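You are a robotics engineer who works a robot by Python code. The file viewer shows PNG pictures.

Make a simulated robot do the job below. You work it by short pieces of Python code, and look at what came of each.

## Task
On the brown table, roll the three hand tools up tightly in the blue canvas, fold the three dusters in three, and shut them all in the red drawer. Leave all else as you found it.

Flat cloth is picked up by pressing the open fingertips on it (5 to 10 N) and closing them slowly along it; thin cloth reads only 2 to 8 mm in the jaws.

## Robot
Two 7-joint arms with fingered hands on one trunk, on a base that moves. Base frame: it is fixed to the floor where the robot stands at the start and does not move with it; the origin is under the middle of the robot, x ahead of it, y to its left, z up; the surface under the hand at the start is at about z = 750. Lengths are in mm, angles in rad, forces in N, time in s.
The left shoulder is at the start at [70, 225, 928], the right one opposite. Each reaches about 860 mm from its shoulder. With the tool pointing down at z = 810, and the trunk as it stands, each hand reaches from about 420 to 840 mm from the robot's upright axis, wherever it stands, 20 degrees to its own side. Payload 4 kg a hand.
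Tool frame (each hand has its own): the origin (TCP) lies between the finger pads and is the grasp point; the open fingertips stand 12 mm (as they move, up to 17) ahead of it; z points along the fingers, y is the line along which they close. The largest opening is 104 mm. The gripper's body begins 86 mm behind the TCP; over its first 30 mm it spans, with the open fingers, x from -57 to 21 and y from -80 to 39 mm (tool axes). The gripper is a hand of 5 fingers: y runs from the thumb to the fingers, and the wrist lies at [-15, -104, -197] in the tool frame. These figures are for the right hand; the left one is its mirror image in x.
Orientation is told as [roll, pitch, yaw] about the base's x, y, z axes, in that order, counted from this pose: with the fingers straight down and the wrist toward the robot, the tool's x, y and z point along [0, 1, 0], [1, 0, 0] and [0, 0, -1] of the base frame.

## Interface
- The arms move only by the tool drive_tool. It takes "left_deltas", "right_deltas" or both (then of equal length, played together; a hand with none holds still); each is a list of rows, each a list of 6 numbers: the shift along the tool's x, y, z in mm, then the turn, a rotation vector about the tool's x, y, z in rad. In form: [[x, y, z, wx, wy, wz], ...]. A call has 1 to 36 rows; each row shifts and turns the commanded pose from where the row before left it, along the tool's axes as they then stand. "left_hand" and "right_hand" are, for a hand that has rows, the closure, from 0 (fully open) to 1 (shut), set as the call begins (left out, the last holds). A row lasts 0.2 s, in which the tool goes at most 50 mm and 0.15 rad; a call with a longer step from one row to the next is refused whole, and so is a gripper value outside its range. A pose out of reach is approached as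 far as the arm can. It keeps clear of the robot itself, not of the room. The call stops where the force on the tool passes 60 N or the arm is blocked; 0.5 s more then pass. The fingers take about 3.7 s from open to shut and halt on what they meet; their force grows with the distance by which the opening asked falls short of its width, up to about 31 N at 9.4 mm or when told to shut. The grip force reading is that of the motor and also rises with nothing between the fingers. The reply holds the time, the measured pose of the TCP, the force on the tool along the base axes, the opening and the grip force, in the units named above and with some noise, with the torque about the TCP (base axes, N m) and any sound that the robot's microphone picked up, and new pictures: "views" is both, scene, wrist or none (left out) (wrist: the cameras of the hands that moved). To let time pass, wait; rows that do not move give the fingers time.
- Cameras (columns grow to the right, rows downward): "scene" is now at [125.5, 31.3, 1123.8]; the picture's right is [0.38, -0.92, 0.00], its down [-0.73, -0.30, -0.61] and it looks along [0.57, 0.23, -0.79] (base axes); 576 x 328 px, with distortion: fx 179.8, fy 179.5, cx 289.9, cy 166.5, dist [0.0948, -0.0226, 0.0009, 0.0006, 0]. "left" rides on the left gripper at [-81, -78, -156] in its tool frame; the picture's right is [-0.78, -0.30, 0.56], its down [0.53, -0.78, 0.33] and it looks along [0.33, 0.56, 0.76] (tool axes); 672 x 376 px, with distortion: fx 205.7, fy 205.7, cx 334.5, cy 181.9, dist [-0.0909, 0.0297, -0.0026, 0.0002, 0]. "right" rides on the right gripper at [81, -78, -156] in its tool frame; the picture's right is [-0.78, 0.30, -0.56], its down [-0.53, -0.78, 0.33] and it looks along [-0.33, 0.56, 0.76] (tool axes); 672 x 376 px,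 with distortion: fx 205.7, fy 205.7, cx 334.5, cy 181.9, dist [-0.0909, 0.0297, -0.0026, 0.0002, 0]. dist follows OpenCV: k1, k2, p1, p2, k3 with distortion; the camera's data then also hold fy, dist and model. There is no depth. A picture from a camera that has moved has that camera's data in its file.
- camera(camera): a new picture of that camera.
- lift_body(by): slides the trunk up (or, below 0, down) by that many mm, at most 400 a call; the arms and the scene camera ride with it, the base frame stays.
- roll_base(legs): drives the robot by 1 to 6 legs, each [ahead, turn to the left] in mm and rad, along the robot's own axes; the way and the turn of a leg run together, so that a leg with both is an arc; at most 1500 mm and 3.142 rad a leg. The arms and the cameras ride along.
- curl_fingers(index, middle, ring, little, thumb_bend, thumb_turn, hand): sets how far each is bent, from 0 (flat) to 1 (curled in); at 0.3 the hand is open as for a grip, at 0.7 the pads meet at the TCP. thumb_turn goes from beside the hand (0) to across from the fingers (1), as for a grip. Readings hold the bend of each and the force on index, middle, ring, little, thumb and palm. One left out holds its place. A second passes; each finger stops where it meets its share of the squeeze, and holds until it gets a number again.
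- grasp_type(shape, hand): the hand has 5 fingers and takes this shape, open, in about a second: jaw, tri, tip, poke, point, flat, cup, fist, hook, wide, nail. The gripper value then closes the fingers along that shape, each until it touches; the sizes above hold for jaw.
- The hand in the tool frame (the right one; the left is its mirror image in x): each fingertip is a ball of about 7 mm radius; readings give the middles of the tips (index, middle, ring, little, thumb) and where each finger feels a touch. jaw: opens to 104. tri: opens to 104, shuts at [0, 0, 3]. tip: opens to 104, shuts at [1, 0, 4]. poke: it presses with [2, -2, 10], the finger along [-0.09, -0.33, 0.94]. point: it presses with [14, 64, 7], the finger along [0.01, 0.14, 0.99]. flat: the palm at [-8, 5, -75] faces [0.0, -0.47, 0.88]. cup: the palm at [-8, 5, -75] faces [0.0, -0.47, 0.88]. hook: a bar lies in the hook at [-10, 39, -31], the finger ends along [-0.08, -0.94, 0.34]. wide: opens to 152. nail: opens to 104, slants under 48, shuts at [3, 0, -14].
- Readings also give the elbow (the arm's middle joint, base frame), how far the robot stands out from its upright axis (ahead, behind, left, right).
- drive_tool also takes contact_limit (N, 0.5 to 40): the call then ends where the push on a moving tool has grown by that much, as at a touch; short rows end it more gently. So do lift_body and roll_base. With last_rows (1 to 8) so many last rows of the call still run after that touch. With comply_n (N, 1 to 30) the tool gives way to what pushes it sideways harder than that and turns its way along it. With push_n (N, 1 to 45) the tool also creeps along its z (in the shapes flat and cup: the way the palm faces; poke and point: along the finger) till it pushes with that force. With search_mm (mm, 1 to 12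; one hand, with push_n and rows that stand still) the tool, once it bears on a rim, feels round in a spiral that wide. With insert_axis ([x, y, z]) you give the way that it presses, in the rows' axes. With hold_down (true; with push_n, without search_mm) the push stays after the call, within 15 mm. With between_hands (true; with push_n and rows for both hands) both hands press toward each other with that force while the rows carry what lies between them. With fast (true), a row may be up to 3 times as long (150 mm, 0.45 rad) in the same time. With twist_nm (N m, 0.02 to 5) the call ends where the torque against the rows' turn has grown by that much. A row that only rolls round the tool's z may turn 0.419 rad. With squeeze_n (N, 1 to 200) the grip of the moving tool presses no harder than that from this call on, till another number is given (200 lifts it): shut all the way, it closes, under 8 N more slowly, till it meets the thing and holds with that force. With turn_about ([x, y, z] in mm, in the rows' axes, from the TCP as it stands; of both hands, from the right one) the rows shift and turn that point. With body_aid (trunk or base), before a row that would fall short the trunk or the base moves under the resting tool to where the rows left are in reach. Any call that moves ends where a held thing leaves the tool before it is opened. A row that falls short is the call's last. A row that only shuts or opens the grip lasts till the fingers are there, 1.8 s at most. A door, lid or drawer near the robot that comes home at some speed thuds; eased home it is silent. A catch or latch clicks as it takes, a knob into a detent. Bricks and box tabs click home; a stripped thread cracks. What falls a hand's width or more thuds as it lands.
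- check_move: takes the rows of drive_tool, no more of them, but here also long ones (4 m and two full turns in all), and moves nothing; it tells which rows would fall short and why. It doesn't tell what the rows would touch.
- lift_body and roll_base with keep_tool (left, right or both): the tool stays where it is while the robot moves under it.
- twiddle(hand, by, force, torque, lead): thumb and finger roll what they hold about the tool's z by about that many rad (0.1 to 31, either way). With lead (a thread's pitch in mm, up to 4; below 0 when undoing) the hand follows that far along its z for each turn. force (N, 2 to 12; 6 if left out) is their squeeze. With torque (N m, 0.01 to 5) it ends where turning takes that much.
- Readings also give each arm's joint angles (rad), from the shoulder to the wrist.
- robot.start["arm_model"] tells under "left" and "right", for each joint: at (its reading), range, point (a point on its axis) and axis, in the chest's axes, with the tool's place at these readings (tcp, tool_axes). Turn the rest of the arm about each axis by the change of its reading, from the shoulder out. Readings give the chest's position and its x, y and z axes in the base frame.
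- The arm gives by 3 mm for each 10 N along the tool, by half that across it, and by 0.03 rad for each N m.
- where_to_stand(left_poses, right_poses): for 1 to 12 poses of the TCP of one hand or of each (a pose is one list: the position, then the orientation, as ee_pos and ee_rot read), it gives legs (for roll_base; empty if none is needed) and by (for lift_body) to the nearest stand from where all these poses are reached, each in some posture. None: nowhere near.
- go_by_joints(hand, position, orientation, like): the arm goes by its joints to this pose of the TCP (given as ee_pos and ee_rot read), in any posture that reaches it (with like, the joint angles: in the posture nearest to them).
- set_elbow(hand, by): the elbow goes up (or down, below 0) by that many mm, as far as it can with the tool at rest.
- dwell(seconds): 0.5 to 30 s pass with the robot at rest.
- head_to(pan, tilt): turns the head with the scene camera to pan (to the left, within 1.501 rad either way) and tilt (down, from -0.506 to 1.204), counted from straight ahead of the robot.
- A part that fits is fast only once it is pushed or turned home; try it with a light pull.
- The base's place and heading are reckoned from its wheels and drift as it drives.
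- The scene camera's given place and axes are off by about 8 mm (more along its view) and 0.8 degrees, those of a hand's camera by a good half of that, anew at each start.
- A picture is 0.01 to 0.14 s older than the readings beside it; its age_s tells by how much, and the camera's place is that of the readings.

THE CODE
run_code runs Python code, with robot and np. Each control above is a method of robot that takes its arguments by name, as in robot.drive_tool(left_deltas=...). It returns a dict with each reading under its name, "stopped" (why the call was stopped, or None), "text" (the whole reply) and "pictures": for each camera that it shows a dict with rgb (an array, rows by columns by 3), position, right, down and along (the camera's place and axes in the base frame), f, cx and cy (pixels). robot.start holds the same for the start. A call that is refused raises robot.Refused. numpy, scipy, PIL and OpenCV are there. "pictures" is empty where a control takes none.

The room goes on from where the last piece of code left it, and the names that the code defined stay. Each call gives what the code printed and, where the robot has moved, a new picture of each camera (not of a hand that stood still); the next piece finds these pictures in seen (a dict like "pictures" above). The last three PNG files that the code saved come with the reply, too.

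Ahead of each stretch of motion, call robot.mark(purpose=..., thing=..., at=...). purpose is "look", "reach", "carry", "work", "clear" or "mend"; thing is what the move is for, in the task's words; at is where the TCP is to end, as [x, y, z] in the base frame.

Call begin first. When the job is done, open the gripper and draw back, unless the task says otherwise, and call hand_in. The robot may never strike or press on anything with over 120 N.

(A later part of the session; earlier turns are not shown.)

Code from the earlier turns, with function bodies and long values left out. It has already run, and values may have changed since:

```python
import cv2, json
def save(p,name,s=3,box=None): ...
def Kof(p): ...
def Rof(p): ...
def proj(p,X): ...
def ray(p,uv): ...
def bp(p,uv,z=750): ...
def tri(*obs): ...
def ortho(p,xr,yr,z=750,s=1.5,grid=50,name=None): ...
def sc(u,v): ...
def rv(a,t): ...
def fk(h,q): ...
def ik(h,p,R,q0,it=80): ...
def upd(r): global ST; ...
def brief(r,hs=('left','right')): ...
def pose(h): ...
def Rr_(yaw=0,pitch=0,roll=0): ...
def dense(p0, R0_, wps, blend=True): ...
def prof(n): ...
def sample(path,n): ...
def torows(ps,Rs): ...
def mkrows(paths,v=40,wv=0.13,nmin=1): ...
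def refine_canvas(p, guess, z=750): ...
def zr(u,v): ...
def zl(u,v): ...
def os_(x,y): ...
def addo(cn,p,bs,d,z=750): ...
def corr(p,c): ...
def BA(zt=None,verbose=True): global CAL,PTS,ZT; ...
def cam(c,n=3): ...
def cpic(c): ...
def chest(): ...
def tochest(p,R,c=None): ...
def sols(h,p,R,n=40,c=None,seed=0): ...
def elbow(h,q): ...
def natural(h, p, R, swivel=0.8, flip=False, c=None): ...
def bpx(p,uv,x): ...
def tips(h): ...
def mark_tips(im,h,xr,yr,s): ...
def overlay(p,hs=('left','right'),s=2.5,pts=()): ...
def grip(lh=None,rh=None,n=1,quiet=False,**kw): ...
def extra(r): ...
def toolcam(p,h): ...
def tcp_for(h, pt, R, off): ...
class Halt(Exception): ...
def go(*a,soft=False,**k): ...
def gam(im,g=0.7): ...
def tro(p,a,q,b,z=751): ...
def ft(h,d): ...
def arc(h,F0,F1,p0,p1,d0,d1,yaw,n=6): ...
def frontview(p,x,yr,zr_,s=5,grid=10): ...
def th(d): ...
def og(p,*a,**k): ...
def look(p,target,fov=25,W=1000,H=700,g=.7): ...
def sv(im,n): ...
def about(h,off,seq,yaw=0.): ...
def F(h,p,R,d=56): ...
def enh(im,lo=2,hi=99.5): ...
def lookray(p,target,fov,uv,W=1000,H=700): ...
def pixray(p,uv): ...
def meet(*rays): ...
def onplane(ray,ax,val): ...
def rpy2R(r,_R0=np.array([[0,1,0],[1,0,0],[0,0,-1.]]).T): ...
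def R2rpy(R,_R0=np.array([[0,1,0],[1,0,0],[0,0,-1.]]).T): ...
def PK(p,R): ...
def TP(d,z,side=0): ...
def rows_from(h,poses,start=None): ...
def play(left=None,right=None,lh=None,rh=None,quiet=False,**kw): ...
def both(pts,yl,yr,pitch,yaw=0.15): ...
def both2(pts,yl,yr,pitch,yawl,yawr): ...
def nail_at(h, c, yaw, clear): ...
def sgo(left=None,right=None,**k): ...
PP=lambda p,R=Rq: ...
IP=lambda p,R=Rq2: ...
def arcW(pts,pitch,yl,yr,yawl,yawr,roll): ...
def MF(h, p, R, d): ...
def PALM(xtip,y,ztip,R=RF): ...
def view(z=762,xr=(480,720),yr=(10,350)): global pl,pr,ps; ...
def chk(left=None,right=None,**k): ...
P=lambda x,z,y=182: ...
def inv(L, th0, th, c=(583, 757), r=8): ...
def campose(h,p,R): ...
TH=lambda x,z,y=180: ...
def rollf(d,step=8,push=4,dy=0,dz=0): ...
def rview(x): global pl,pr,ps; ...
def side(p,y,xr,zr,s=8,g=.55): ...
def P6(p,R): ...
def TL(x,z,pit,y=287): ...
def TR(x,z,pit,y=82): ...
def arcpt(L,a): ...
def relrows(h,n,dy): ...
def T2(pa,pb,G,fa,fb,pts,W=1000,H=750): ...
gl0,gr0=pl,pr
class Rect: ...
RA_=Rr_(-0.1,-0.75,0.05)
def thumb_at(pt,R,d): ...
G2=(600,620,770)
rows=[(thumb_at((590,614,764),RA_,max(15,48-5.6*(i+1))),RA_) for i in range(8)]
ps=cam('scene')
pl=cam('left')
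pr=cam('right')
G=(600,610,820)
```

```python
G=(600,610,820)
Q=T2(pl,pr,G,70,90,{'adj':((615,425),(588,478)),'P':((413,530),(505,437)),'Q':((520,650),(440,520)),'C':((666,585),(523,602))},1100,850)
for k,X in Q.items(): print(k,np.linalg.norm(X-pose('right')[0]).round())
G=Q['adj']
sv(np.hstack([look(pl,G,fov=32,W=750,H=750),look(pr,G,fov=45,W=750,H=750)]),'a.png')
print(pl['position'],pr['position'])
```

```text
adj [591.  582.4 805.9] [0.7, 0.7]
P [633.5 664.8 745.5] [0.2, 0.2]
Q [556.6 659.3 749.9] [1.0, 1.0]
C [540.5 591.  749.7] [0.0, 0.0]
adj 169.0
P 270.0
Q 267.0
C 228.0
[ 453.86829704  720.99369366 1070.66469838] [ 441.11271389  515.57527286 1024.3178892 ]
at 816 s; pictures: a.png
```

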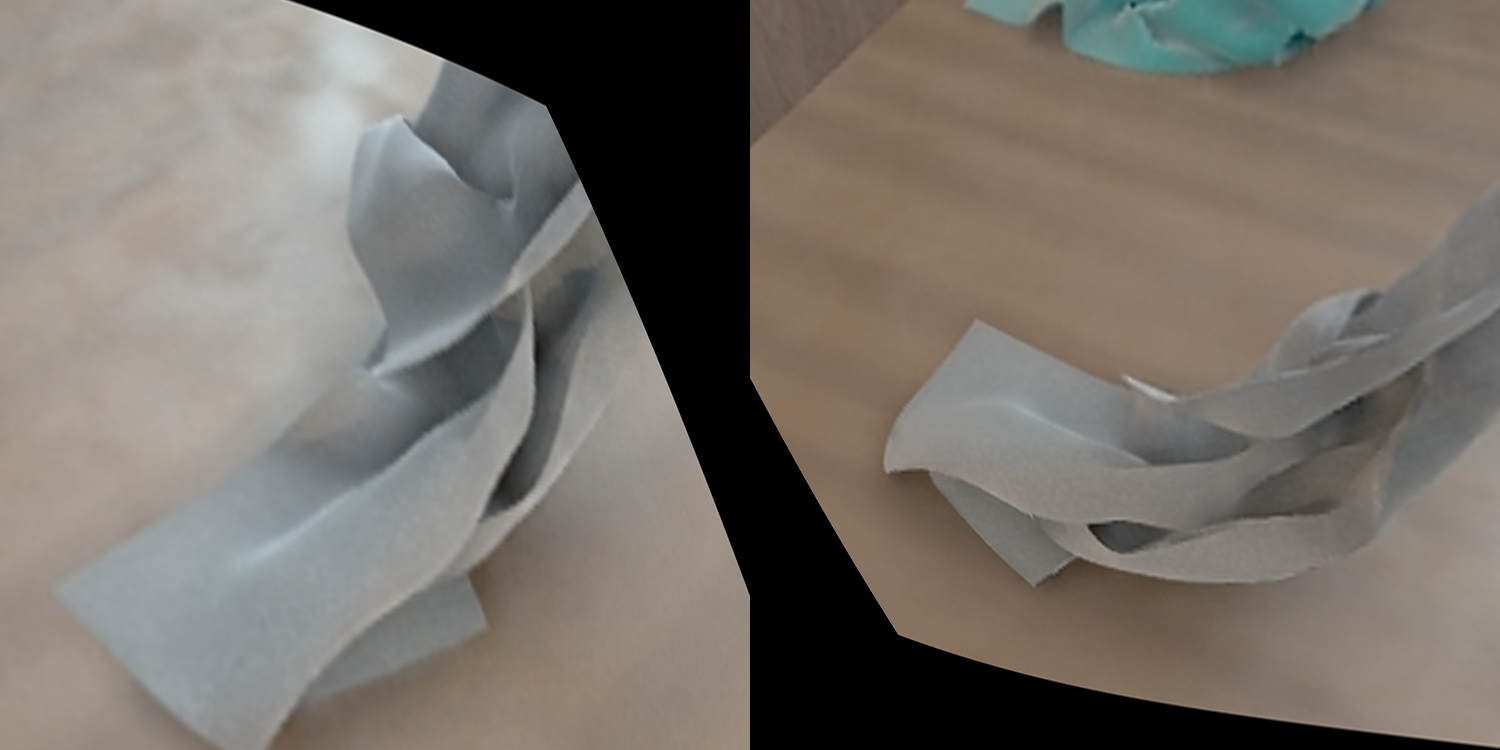

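```python
robot.mark(purpose='work',thing='grey duster: let it hang open',at=[620,450,1090])
Lw=[((590,690,915),Rr_(-0.25,-0.3,-0.8))]
Rw=[((615,455,1090),Rr_(0.1,-0.5,0.3))]
r=sgo(left=Lw,right=Rw,v=25,soft=True,hold=4)
ps=cam('scene');pl=cam('left');pr=cam('right')
G=(620,470,920)
sv(look(pl,G,fov=80,W=900,H=1000),'a.png');sv(look(pr,G,fov=70,W=900,H=1000),'b.png');sv(look(ps,G,fov=45,W=900,H=1000),'c.png')
print(pl['position'],pr['position'])
```

```text
t=818.8 stop=None
  left p=[590.0, 689.7, 915.5] rot=[-0.798, -0.3, -0.251] F=[1.4, -1.0, -0.2] w=35.6 g=0.0 ff=[0.0, 0.1, 0.1, 0.1, 0.1, 0.1]
  right p=[615.2, 454.7, 1089.5] rot=[0.305, -0.501, 0.098] F=[-0.3, 0.0, -0.9] w=0.0 g=19.7 ff=[0.0, 0.0, 0.1, 0.1, 0.1, 0.0]
   >> left_mean force: [1.48, -1.02, -0.06]
   >> right_mean force: [-0.52, -0.22, -0.97]
[ 486.83492192  772.0112522  1053.33813509] [ 455.39391839  473.66517475 1206.19939611]
at 820 s; pictures: scene, right, left, a.png, b.png, c.png
```

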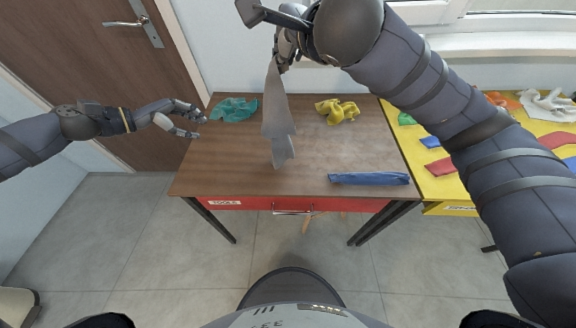

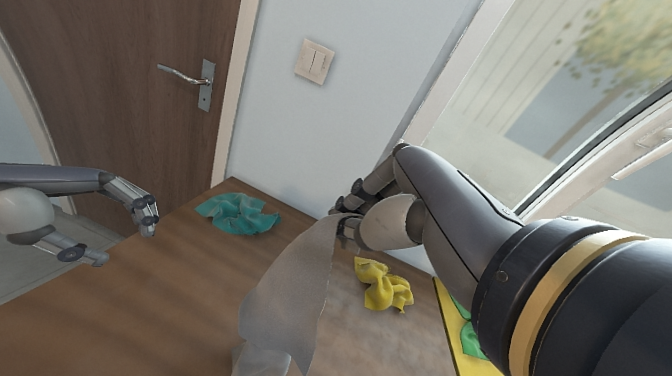

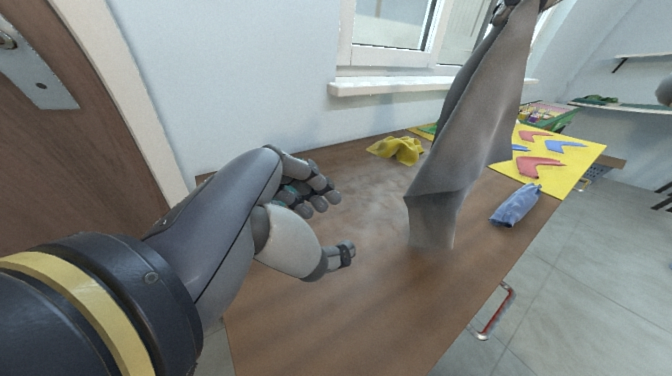

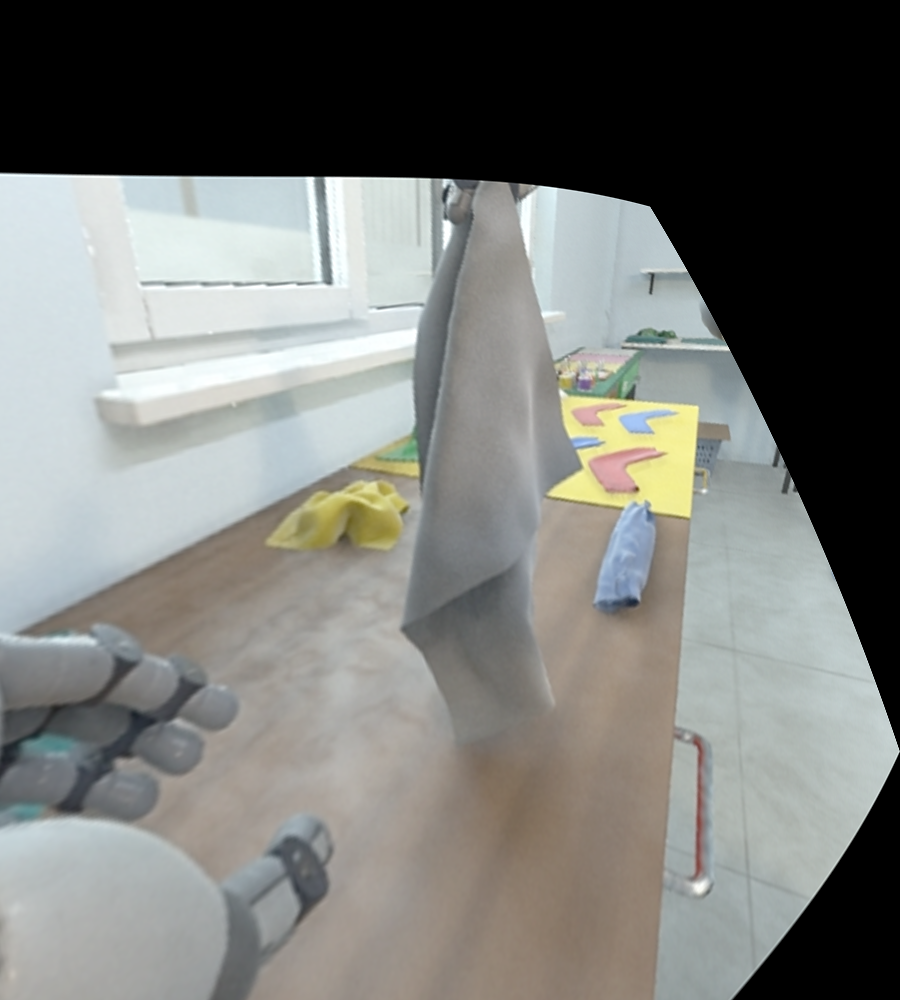

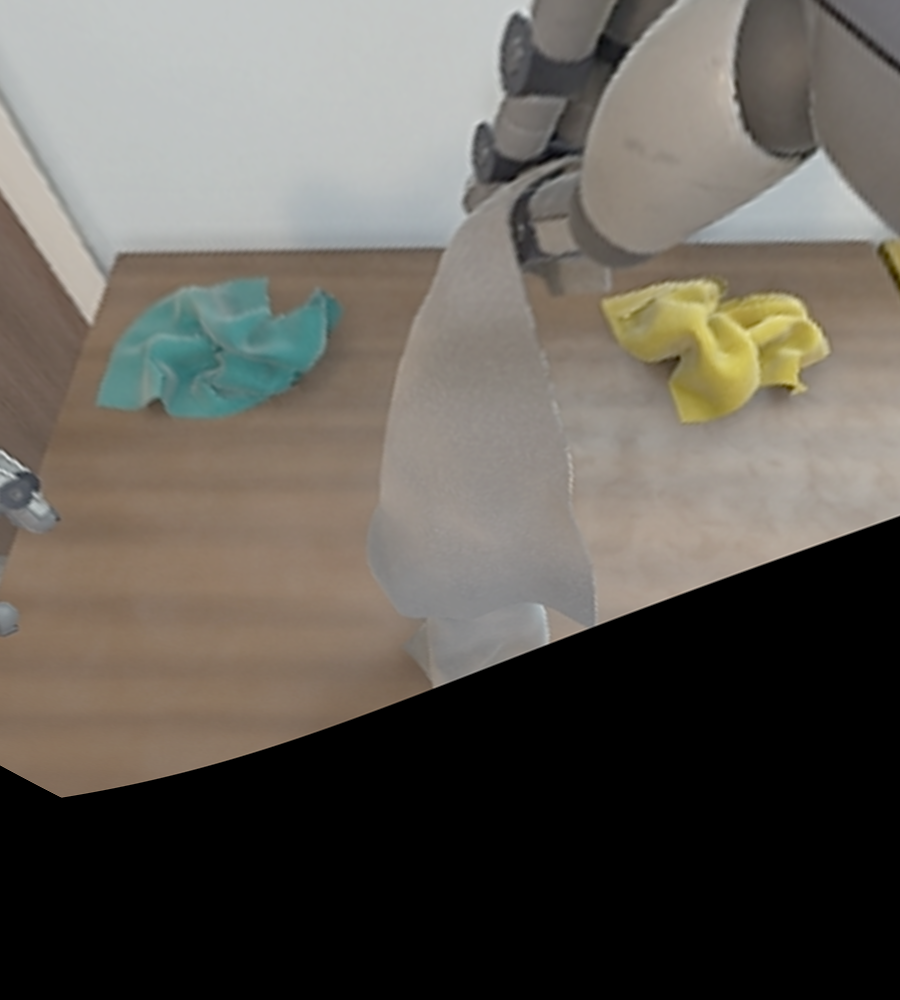

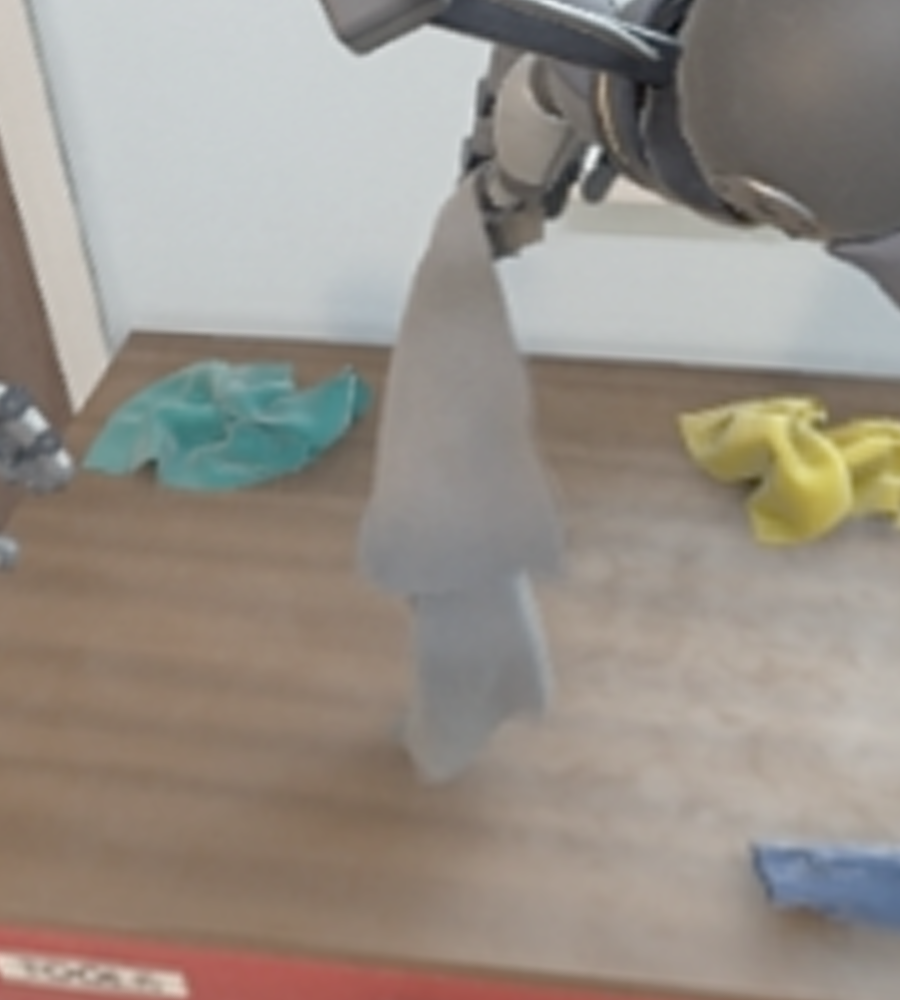

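```python
G=(620,470,920)
def R3(**k):
    rs=[]
    for p,fov,uv in k.values(): rs.append(lookray(p,G,fov,uv,900,1000))
    return meet(*rs)
print('adj',R3(a=(pl,80,(581,468)),b=(pr,70,(595,626)),c=(ps,45,(565,578))))
print('lobe',R3(a=(pl,80,(402,630)),b=(pr,70,(368,560)),c=(ps,45,(360,560))))
print('bot1',R3(a=(pl,80,(455,742)),b=(pr,70,(405,648)),c=(ps,45,(402,735))))
print('bot2',R3(a=(pl,80,(555,708)),c=(ps,45,(435,782))))
pl=cam('left',8);ps=cam('scene',8)
sv(np.hstack([look(pl,(620,470,850),fov=35,W=700,H=1100,g=.9),look(ps,(620,470,850),fov=20,W=700,H=1100,g=.9)]),'a.png')
```

```text
adj (array([547.6, 409.2, 935.9]), [2.4, 1.6, 3.4])
lobe (array([627. , 522.8, 853.2]), [4.0, 8.8, 8.5])
bot1 (array([600.1, 500.6, 744.7]), [2.3, 4.4, 3.4])
bot2 (array([541.4, 471.1, 778.6]), [4.0, 4.0])
at 820 s; pictures: a.png
```

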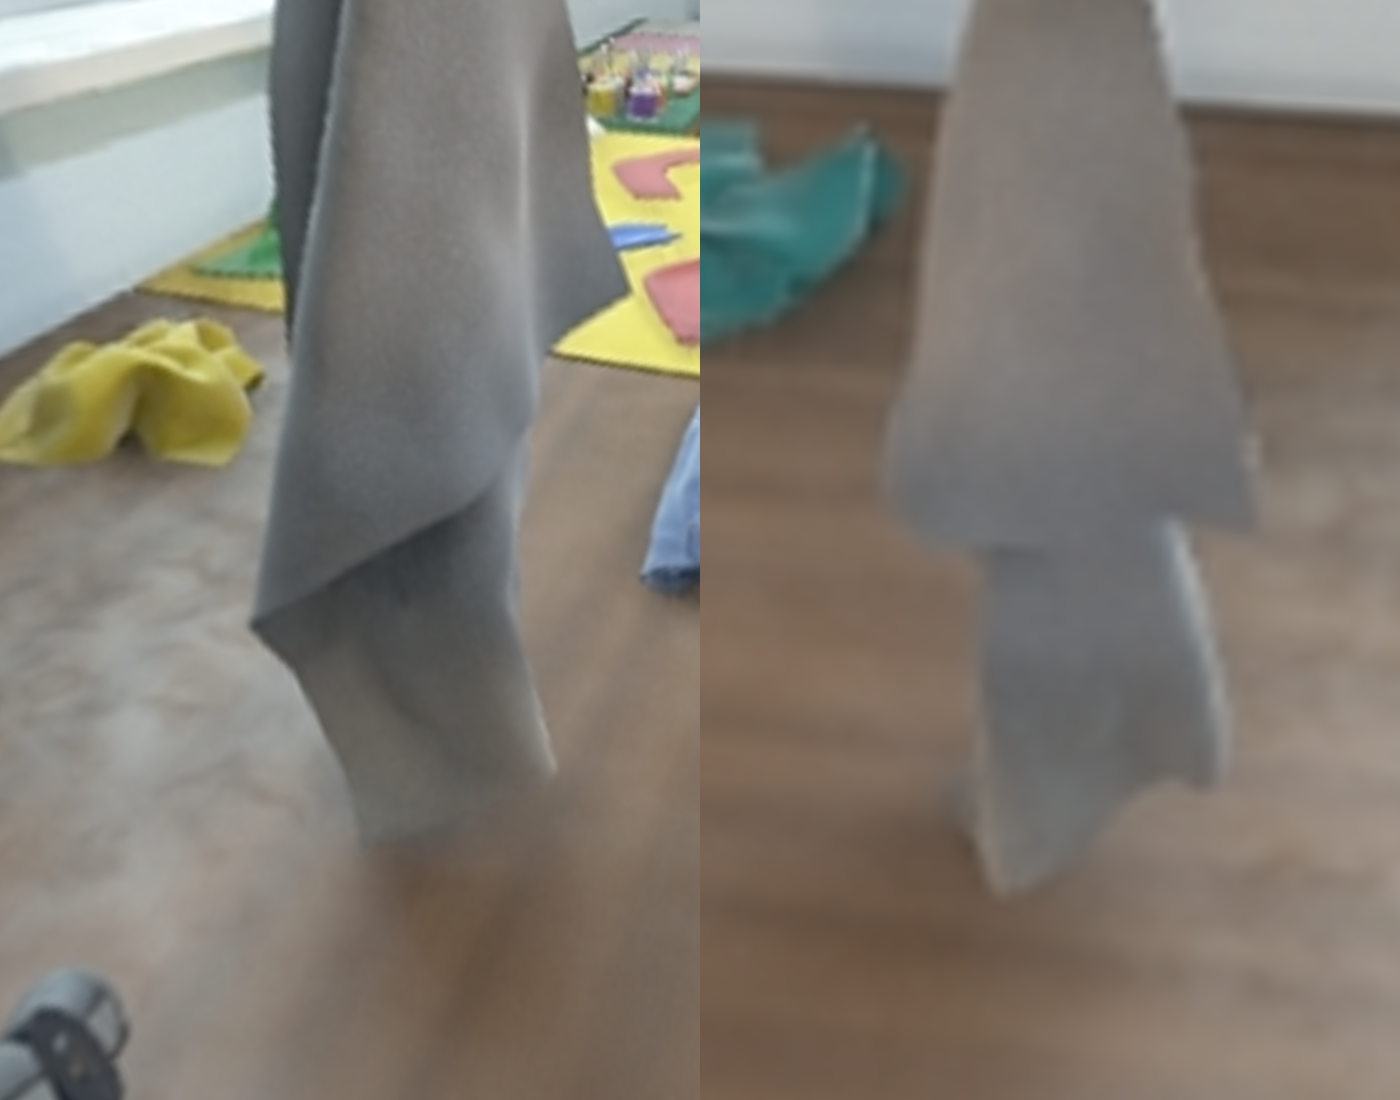

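```python
for y in (420,340):
  for yaw,pit,rol in ((-0.4,-0.1,-0.5),(-0.8,-0.1,-0.3),(-0.8,-0.4,-0.3),(-0.4,-0.4,-0.5),(-1.1,-0.3,0),(0,-0.3,-0.7),(-0.5,-0.6,-0.7)):
    print(y,yaw,pit,rol,chk(right=[((640,y,1105),Rr_(yaw,pit,rol))])[:200])
```

```text
420 -0.4 -0.1 -0.5 every row is in reach
420 -0.8 -0.1 -0.3 every row is in reach
420 -0.8 -0.4 -0.3 every row is in reach
420 -0.4 -0.4 -0.5 every row is in reach
420 -1.1 -0.3 0 every row is in reach
420 0 -0.3 -0.7 every row is in reach
420 -0.5 -0.6 -0.7 right hand would fall short: row 12 (row 12: the arm would meet the robot's body; short by 3.0 mm and 0.087 rad; no clear posture reaches the last pose from here; it does with the tool turned by [0.19
340 -0.4 -0.1 -0.5 every row is in reach
340 -0.8 -0.1 -0.3 every row is in reach
340 -0.8 -0.4 -0.3 every row is in reach
340 -0.4 -0.4 -0.5 every row is in reach
340 -1.1 -0.3 0 every row is in reach
340 0 -0.3 -0.7 every row is in reach
340 -0.5 -0.6 -0.7 every row is in reach
at 820 s; pictures: scene
```

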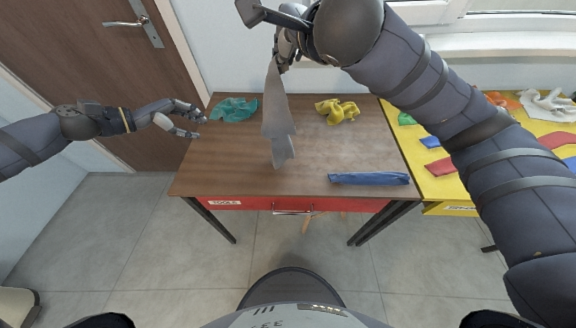

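```python
robot.mark(purpose='work',thing='grey duster: turn its free corner to the left hand',at=[650,410,1115])
r=sgo(right=[((650,410,1115),Rr_(-0.8,-0.15,-0.3))],v=25,wv=0.11,soft=True,hold=5)
ps=cam('scene');pl=cam('left');pr=cam('right')
G=(630,430,940)
sv(look(pl,G,fov=60,W=900,H=1000),'a.png');sv(look(pr,G,fov=60,W=900,H=1000),'b.png');sv(look(ps,G,fov=40,W=900,H=1000),'c.png')
print(pl['position'],pr['position'],ps['position'])
```

```text
t=824.0 stop=None
  right p=[649.9, 410.3, 1114.7] rot=[-0.298, -0.154, -0.796] F=[-2.0, -0.4, -2.3] w=0.0 g=20.2 ff=[0.0, 0.0, 0.0, 0.1, 0.1, 0.0]
   >> left_mean force: [1.11, -1.24, 1.24]
   >> right_mean force: [-1.87, -0.31, -2.03]
[ 486.83497574  772.11140142 1053.33814562] [ 671.84599776  572.76430629 1228.00168701] [ 192.74405288  421.41022875 1284.93987128]
at 827 s; pictures: scene, right, a.png, b.png, c.png
```

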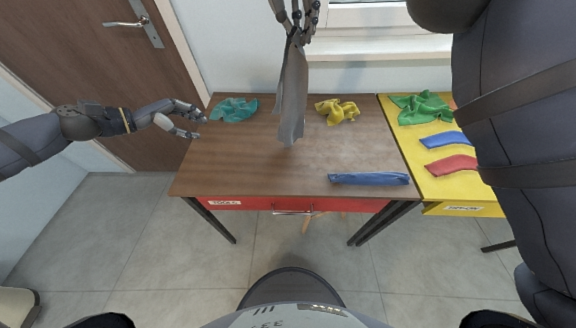

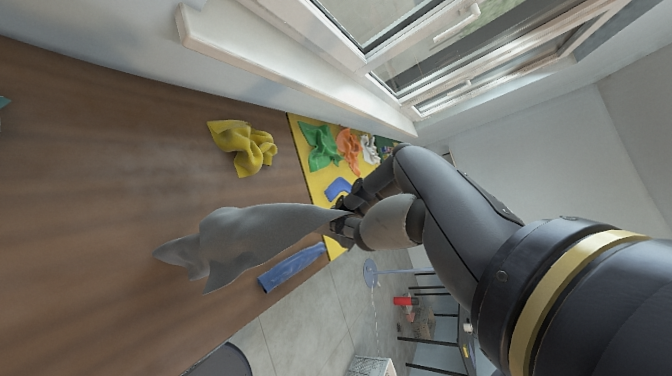

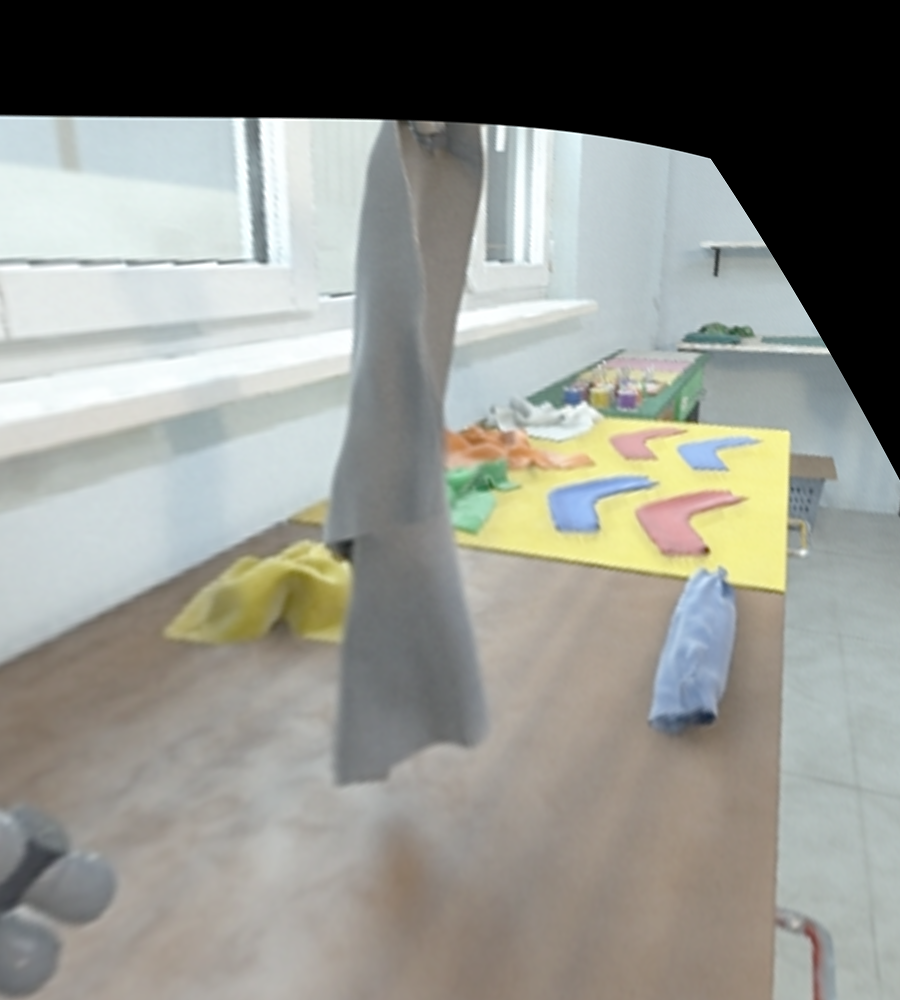

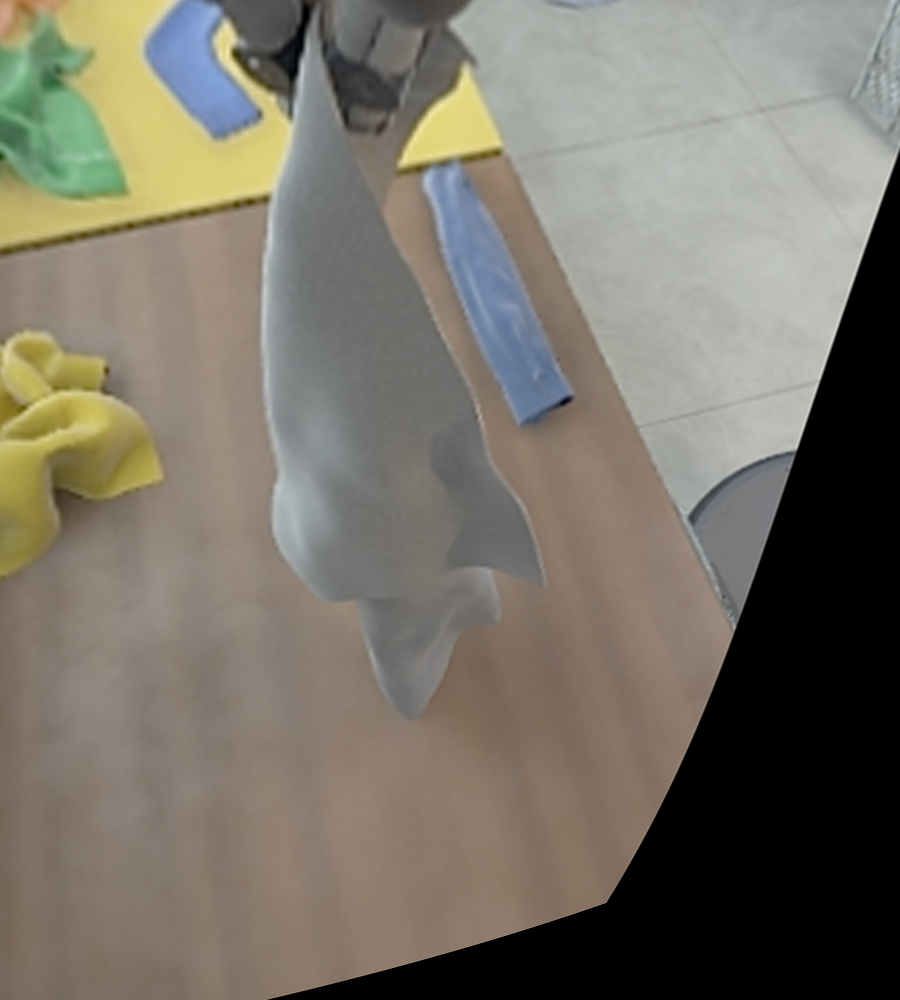

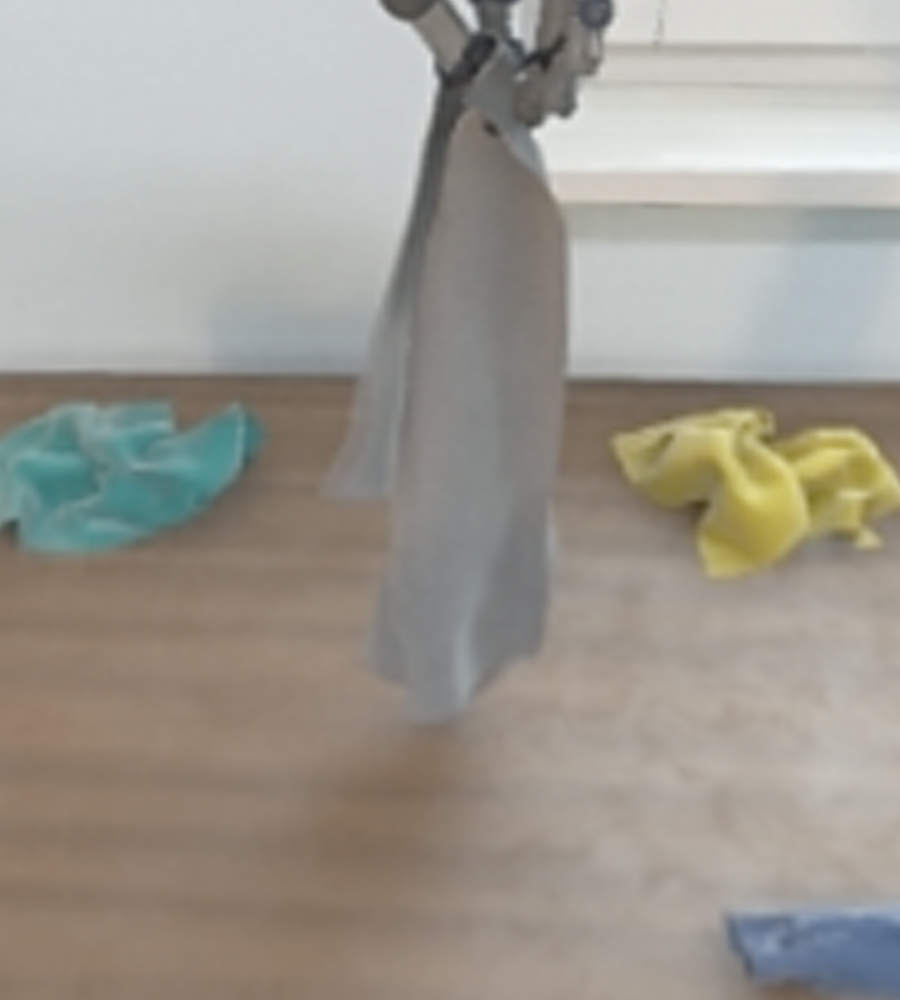

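```python
G=(630,430,940)
X,res=R3(b=(pr,60,(544,587)),c=(ps,40,(322,496)));print(X,res)
def lookmark(p,G,fov,W,H,marks,g=.7):
    im=np.ascontiguousarray(look(p,G,fov,W,H,g))
    a=np.array(G,float)-p['position'];a/=np.linalg.norm(a)
    rt=np.cross(a,[0,0,1.]);rt/=np.linalg.norm(rt);dn=np.cross(a,rt);f=W/2/np.tan(np.radians(fov)/2)
    for M in marks:
        d=np.array(M,float)-p['position'];z=d@a
        cv2.circle(im,(int(W/2+f*(d@rt)/z),int(H/2+f*(d@dn)/z)),max(2,int(f*3/z)),(255,0,0),1,cv2.LINE_AA)
    return im
pl=cam('left',8);pr=cam('right',8);ps=cam('scene',8)
G=tuple(X+[15,-10,10])
sv(np.hstack([lookmark(pl,G,22,600,800,[X],.9),lookmark(pr,G,25,600,800,[X],.9),lookmark(ps,G,15,600,800,[X],.9)]),'a.png');print(G)
```

```text
[609.3 483.9 957.9] [0.6, 0.6]
(np.float64(624.3), np.float64(473.9), np.float64(967.9))
at 827 s; pictures: a.png
```

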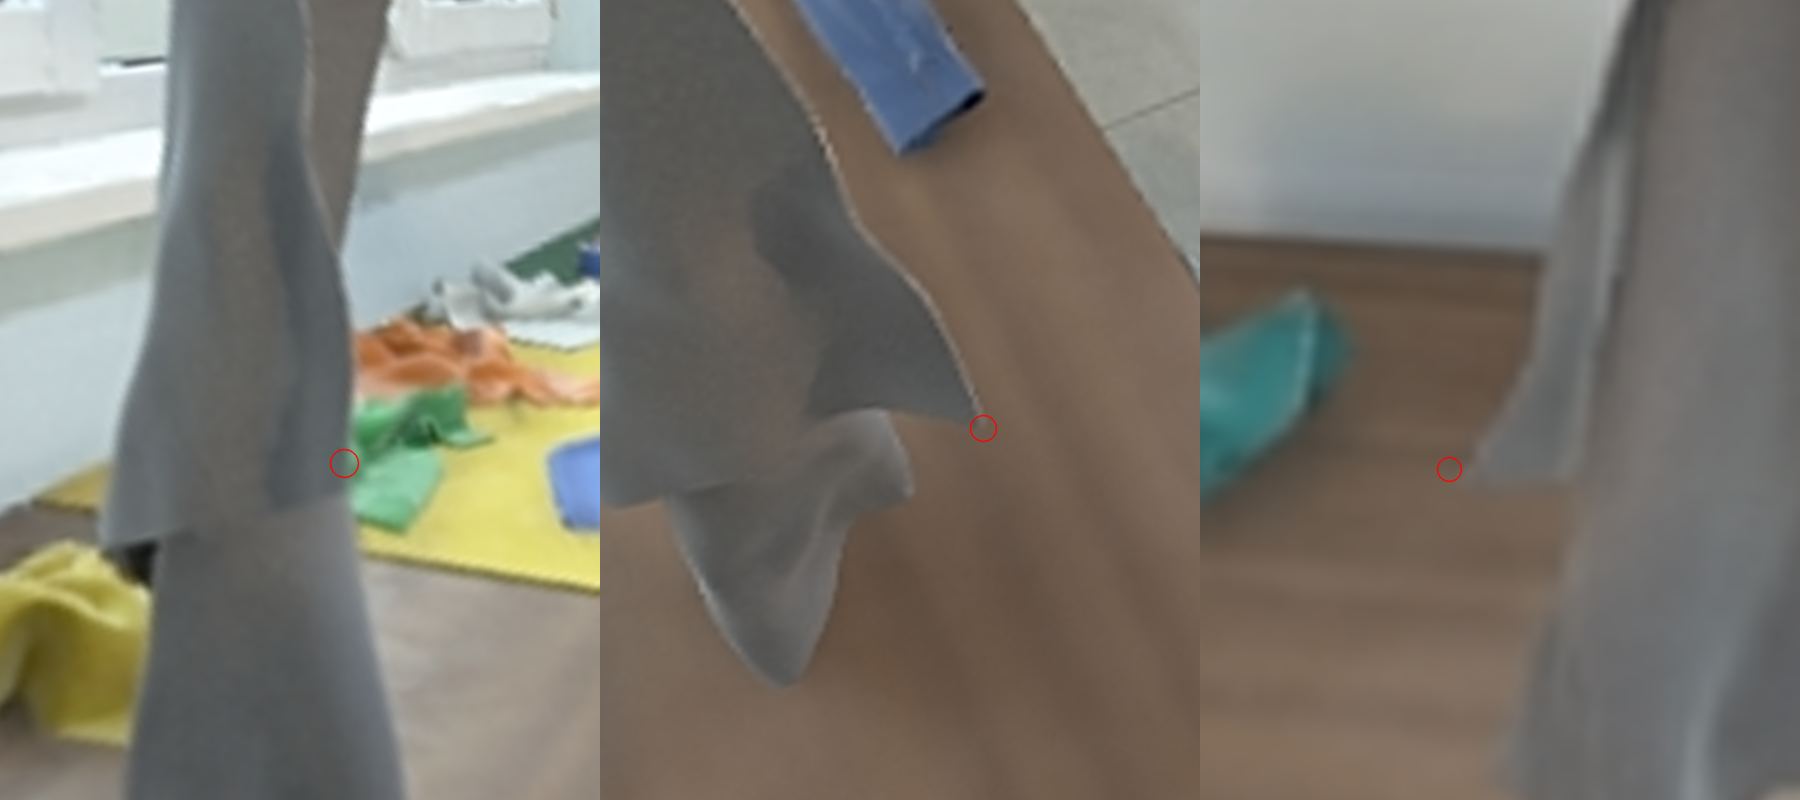

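```python
RL_=Rr_(0.8,0,-1.1)
print(RL_.round(2))
P=np.array([620,470,963.])
pre=P-RL_[:,2]*55
print(pre,chk(left=[(pre,RL_),(P,RL_)]))
robot.mark(purpose='reach',thing='grey duster second corner',at=[620,470,963])
r=sgo(left=[(pre+[-10,50,0],Rr_(0.55,-0.1,-1.05)),(pre,RL_)],v=30,lh=0.72,soft=True,hold=2)
pl=cam('left',4);pr=cam('right',4);ps=cam('scene',4)
G=(612,478,960)
X=np.array([610,481,952.])
sv(np.hstack([lookmark(pl,G,45,600,800,[X,P],.9),lookmark(pr,G,30,600,800,[X,P],.9),lookmark(ps,G,18,600,800,[X,P],.9)]),'a.png')
```

```text
[[-0.33  0.7   0.64]
 [ 0.32  0.72 -0.62]
 [-0.89 -0.   -0.45]]
[584.83778346 504.15005809 987.94778668] every row is in reach
t=830.8 stop=None
  left p=[583.8, 503.1, 987.6] rot=[-1.098, 0.004, 0.792] F=[1.0, 0.4, 1.7] w=28.2 g=0.0 ff=[0.0, 0.0, 0.1, 0.0, 0.0, 0.1]
   >> left_mean force: [1.07, 0.16, 1.25]
   >> right_mean force: [-0.49, -0.09, 0.18]
at 831 s; pictures: scene, left, a.png
```

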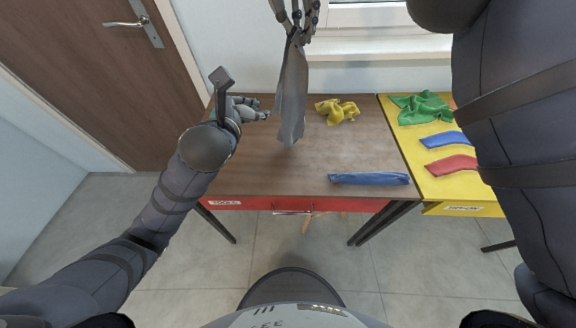

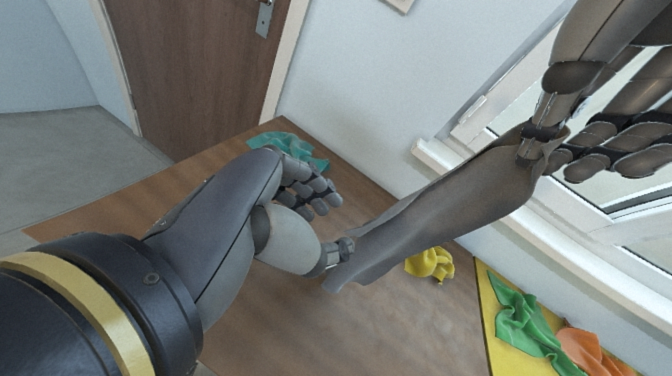

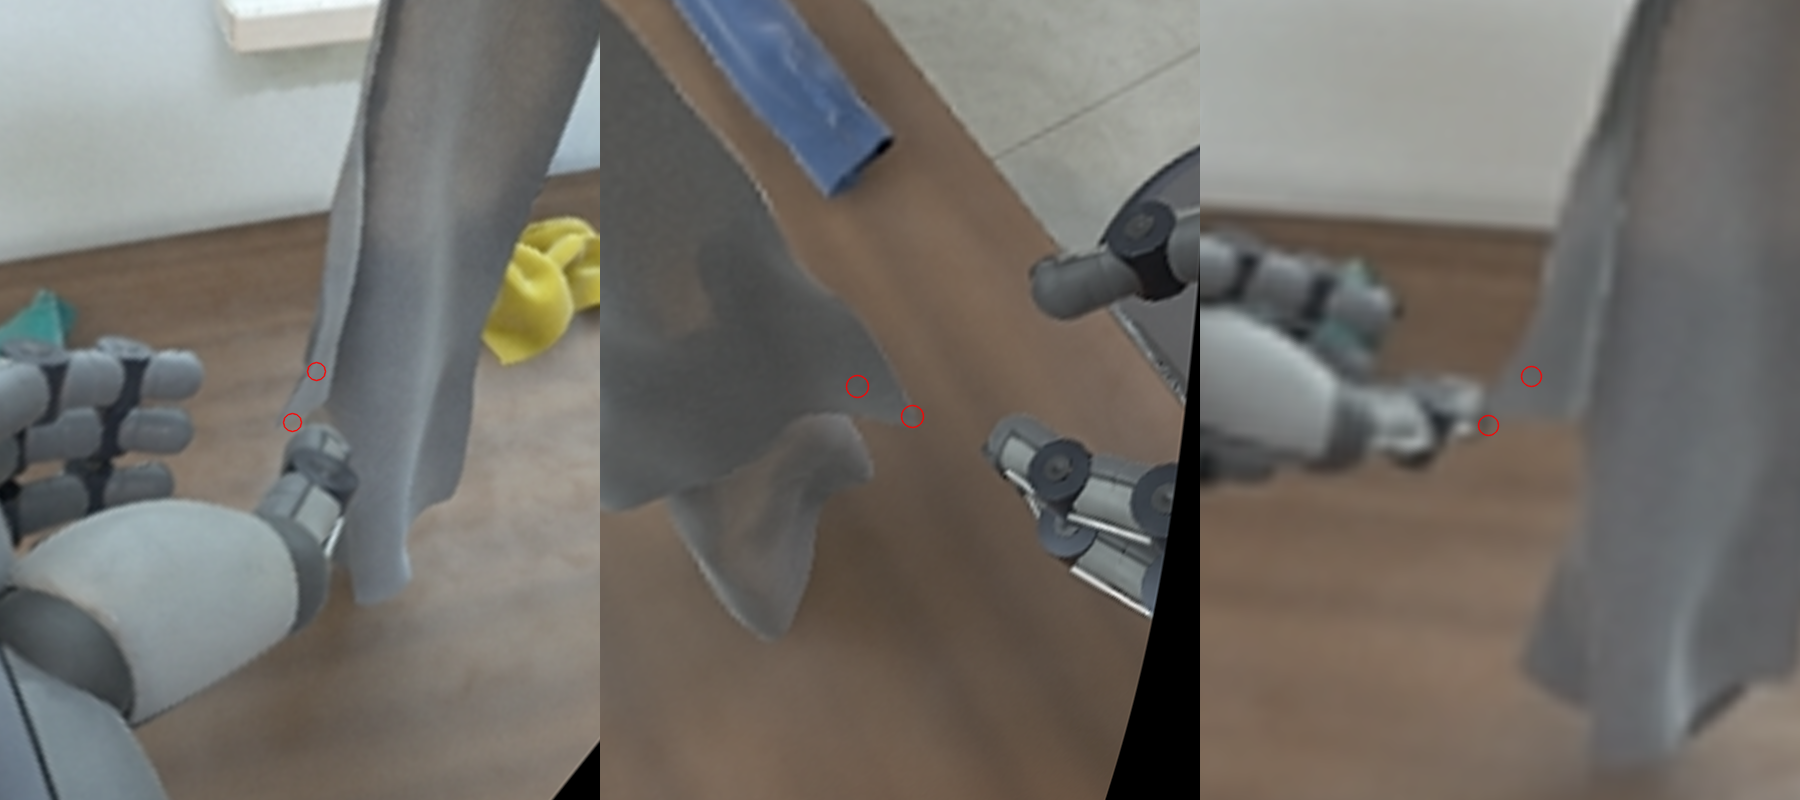

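```python
P=np.array([620,471,965.])
r=sgo(left=[(P,RL_)],v=15,soft=True)
r=grip(lh=1.0,n=6,squeeze_n=20)
pl=cam('left',3);pr=cam('right',3);ps=cam('scene',3)
G=(615,475,965)
sv(np.hstack([look(pl,G,45,600,800,.9),look(pr,G,30,600,800,.9),look(ps,G,18,600,800,.9)]),'a.png')
```

```text
t=832.5 stop=None
  left p=[619.6, 471.4, 964.8] rot=[-1.103, -0.004, 0.799] F=[1.3, -0.2, 1.2] w=28.2 g=0.0 ff=[0.0, 0.0, 0.1, 0.0, 0.0, 0.0]
t=834.6 stop=None
  left p=[619.6, 471.5, 964.8] rot=[-1.101, -0.003, 0.799] F=[1.4, -0.2, 1.4] w=0.0 g=20.1 ff=[0.1, 0.0, 0.1, 0.0, 0.0, 0.1]
   >> left_mean force: [1.3, -0.14, 1.3]
   >> right_mean force: [-0.5, -0.08, 0.18]
at 836 s; pictures: scene, left, a.png
```

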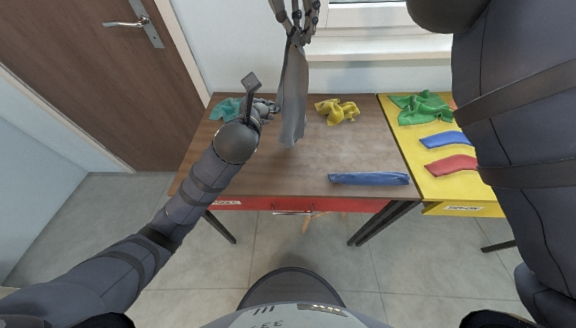

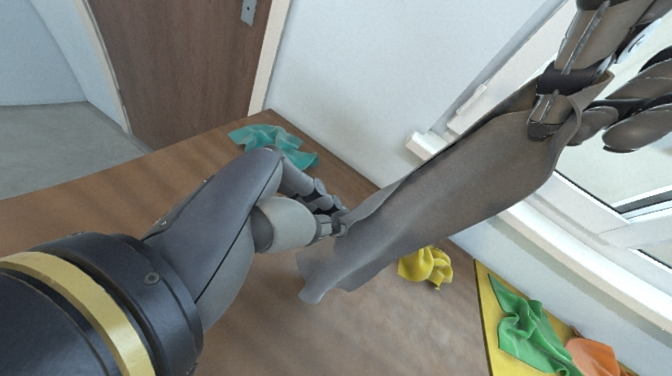

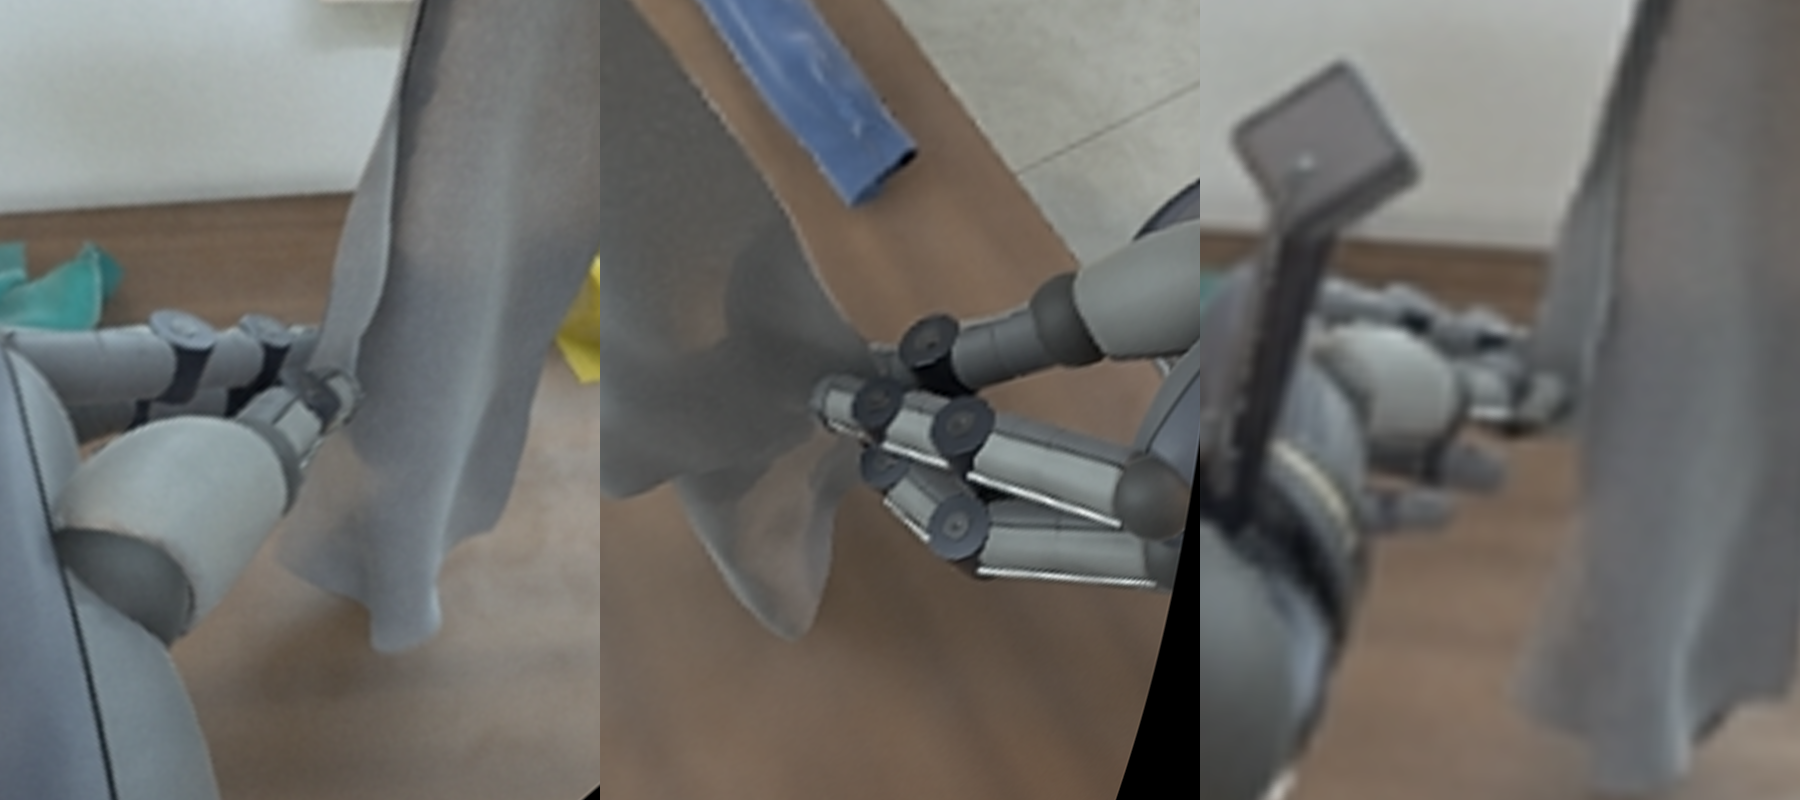

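```python
robot.mark(purpose='work',thing='grey duster: spread it between the hands',at=[640,545,1095])
Lw=[((615,500,1000),Rr_(0.5,-0.05,-0.9)),((640,546,1095),Rr_(0,-0.2,-0.3))]
Rw=[((645,400,1110),Rr_(-0.3,-0.15,0.1)),((640,384,1095),Rr_(0,-0.2,0.2))]
r=sgo(left=Lw,right=Rw,v=22,wv=0.11,soft=True,hold=5)
pl=cam('left',3);pr=cam('right',3);ps=cam('scene',5)
G=(640,465,950)
sv(np.hstack([look(pl,G,80,700,900,.8),look(pr,G,80,700,900,.8)]),'a.png');sv(look(ps,G,45,900,1000,.8),'b.png')
```

```text
t=839.6 stop=None
  left p=[640.0, 545.8, 1095.4] rot=[-0.304, -0.197, 0.005] F=[1.5, -2.2, 0.9] w=0.0 g=20.0 ff=[0.0, 0.0, 0.0, 0.1, 0.1, 0.0]
  right p=[639.8, 383.2, 1095.2] rot=[0.201, -0.195, 0.002] F=[-1.4, -0.6, 0.1] w=0.0 g=20.0 ff=[0.1, 0.0, 0.0, 0.1, 0.0, 0.1]
   >> left_mean force: [1.51, -2.36, 0.61]
   >> right_mean force: [-1.47, -0.61, 0.25]
at 842 s; pictures: scene, right, left, a.png, b.png
```

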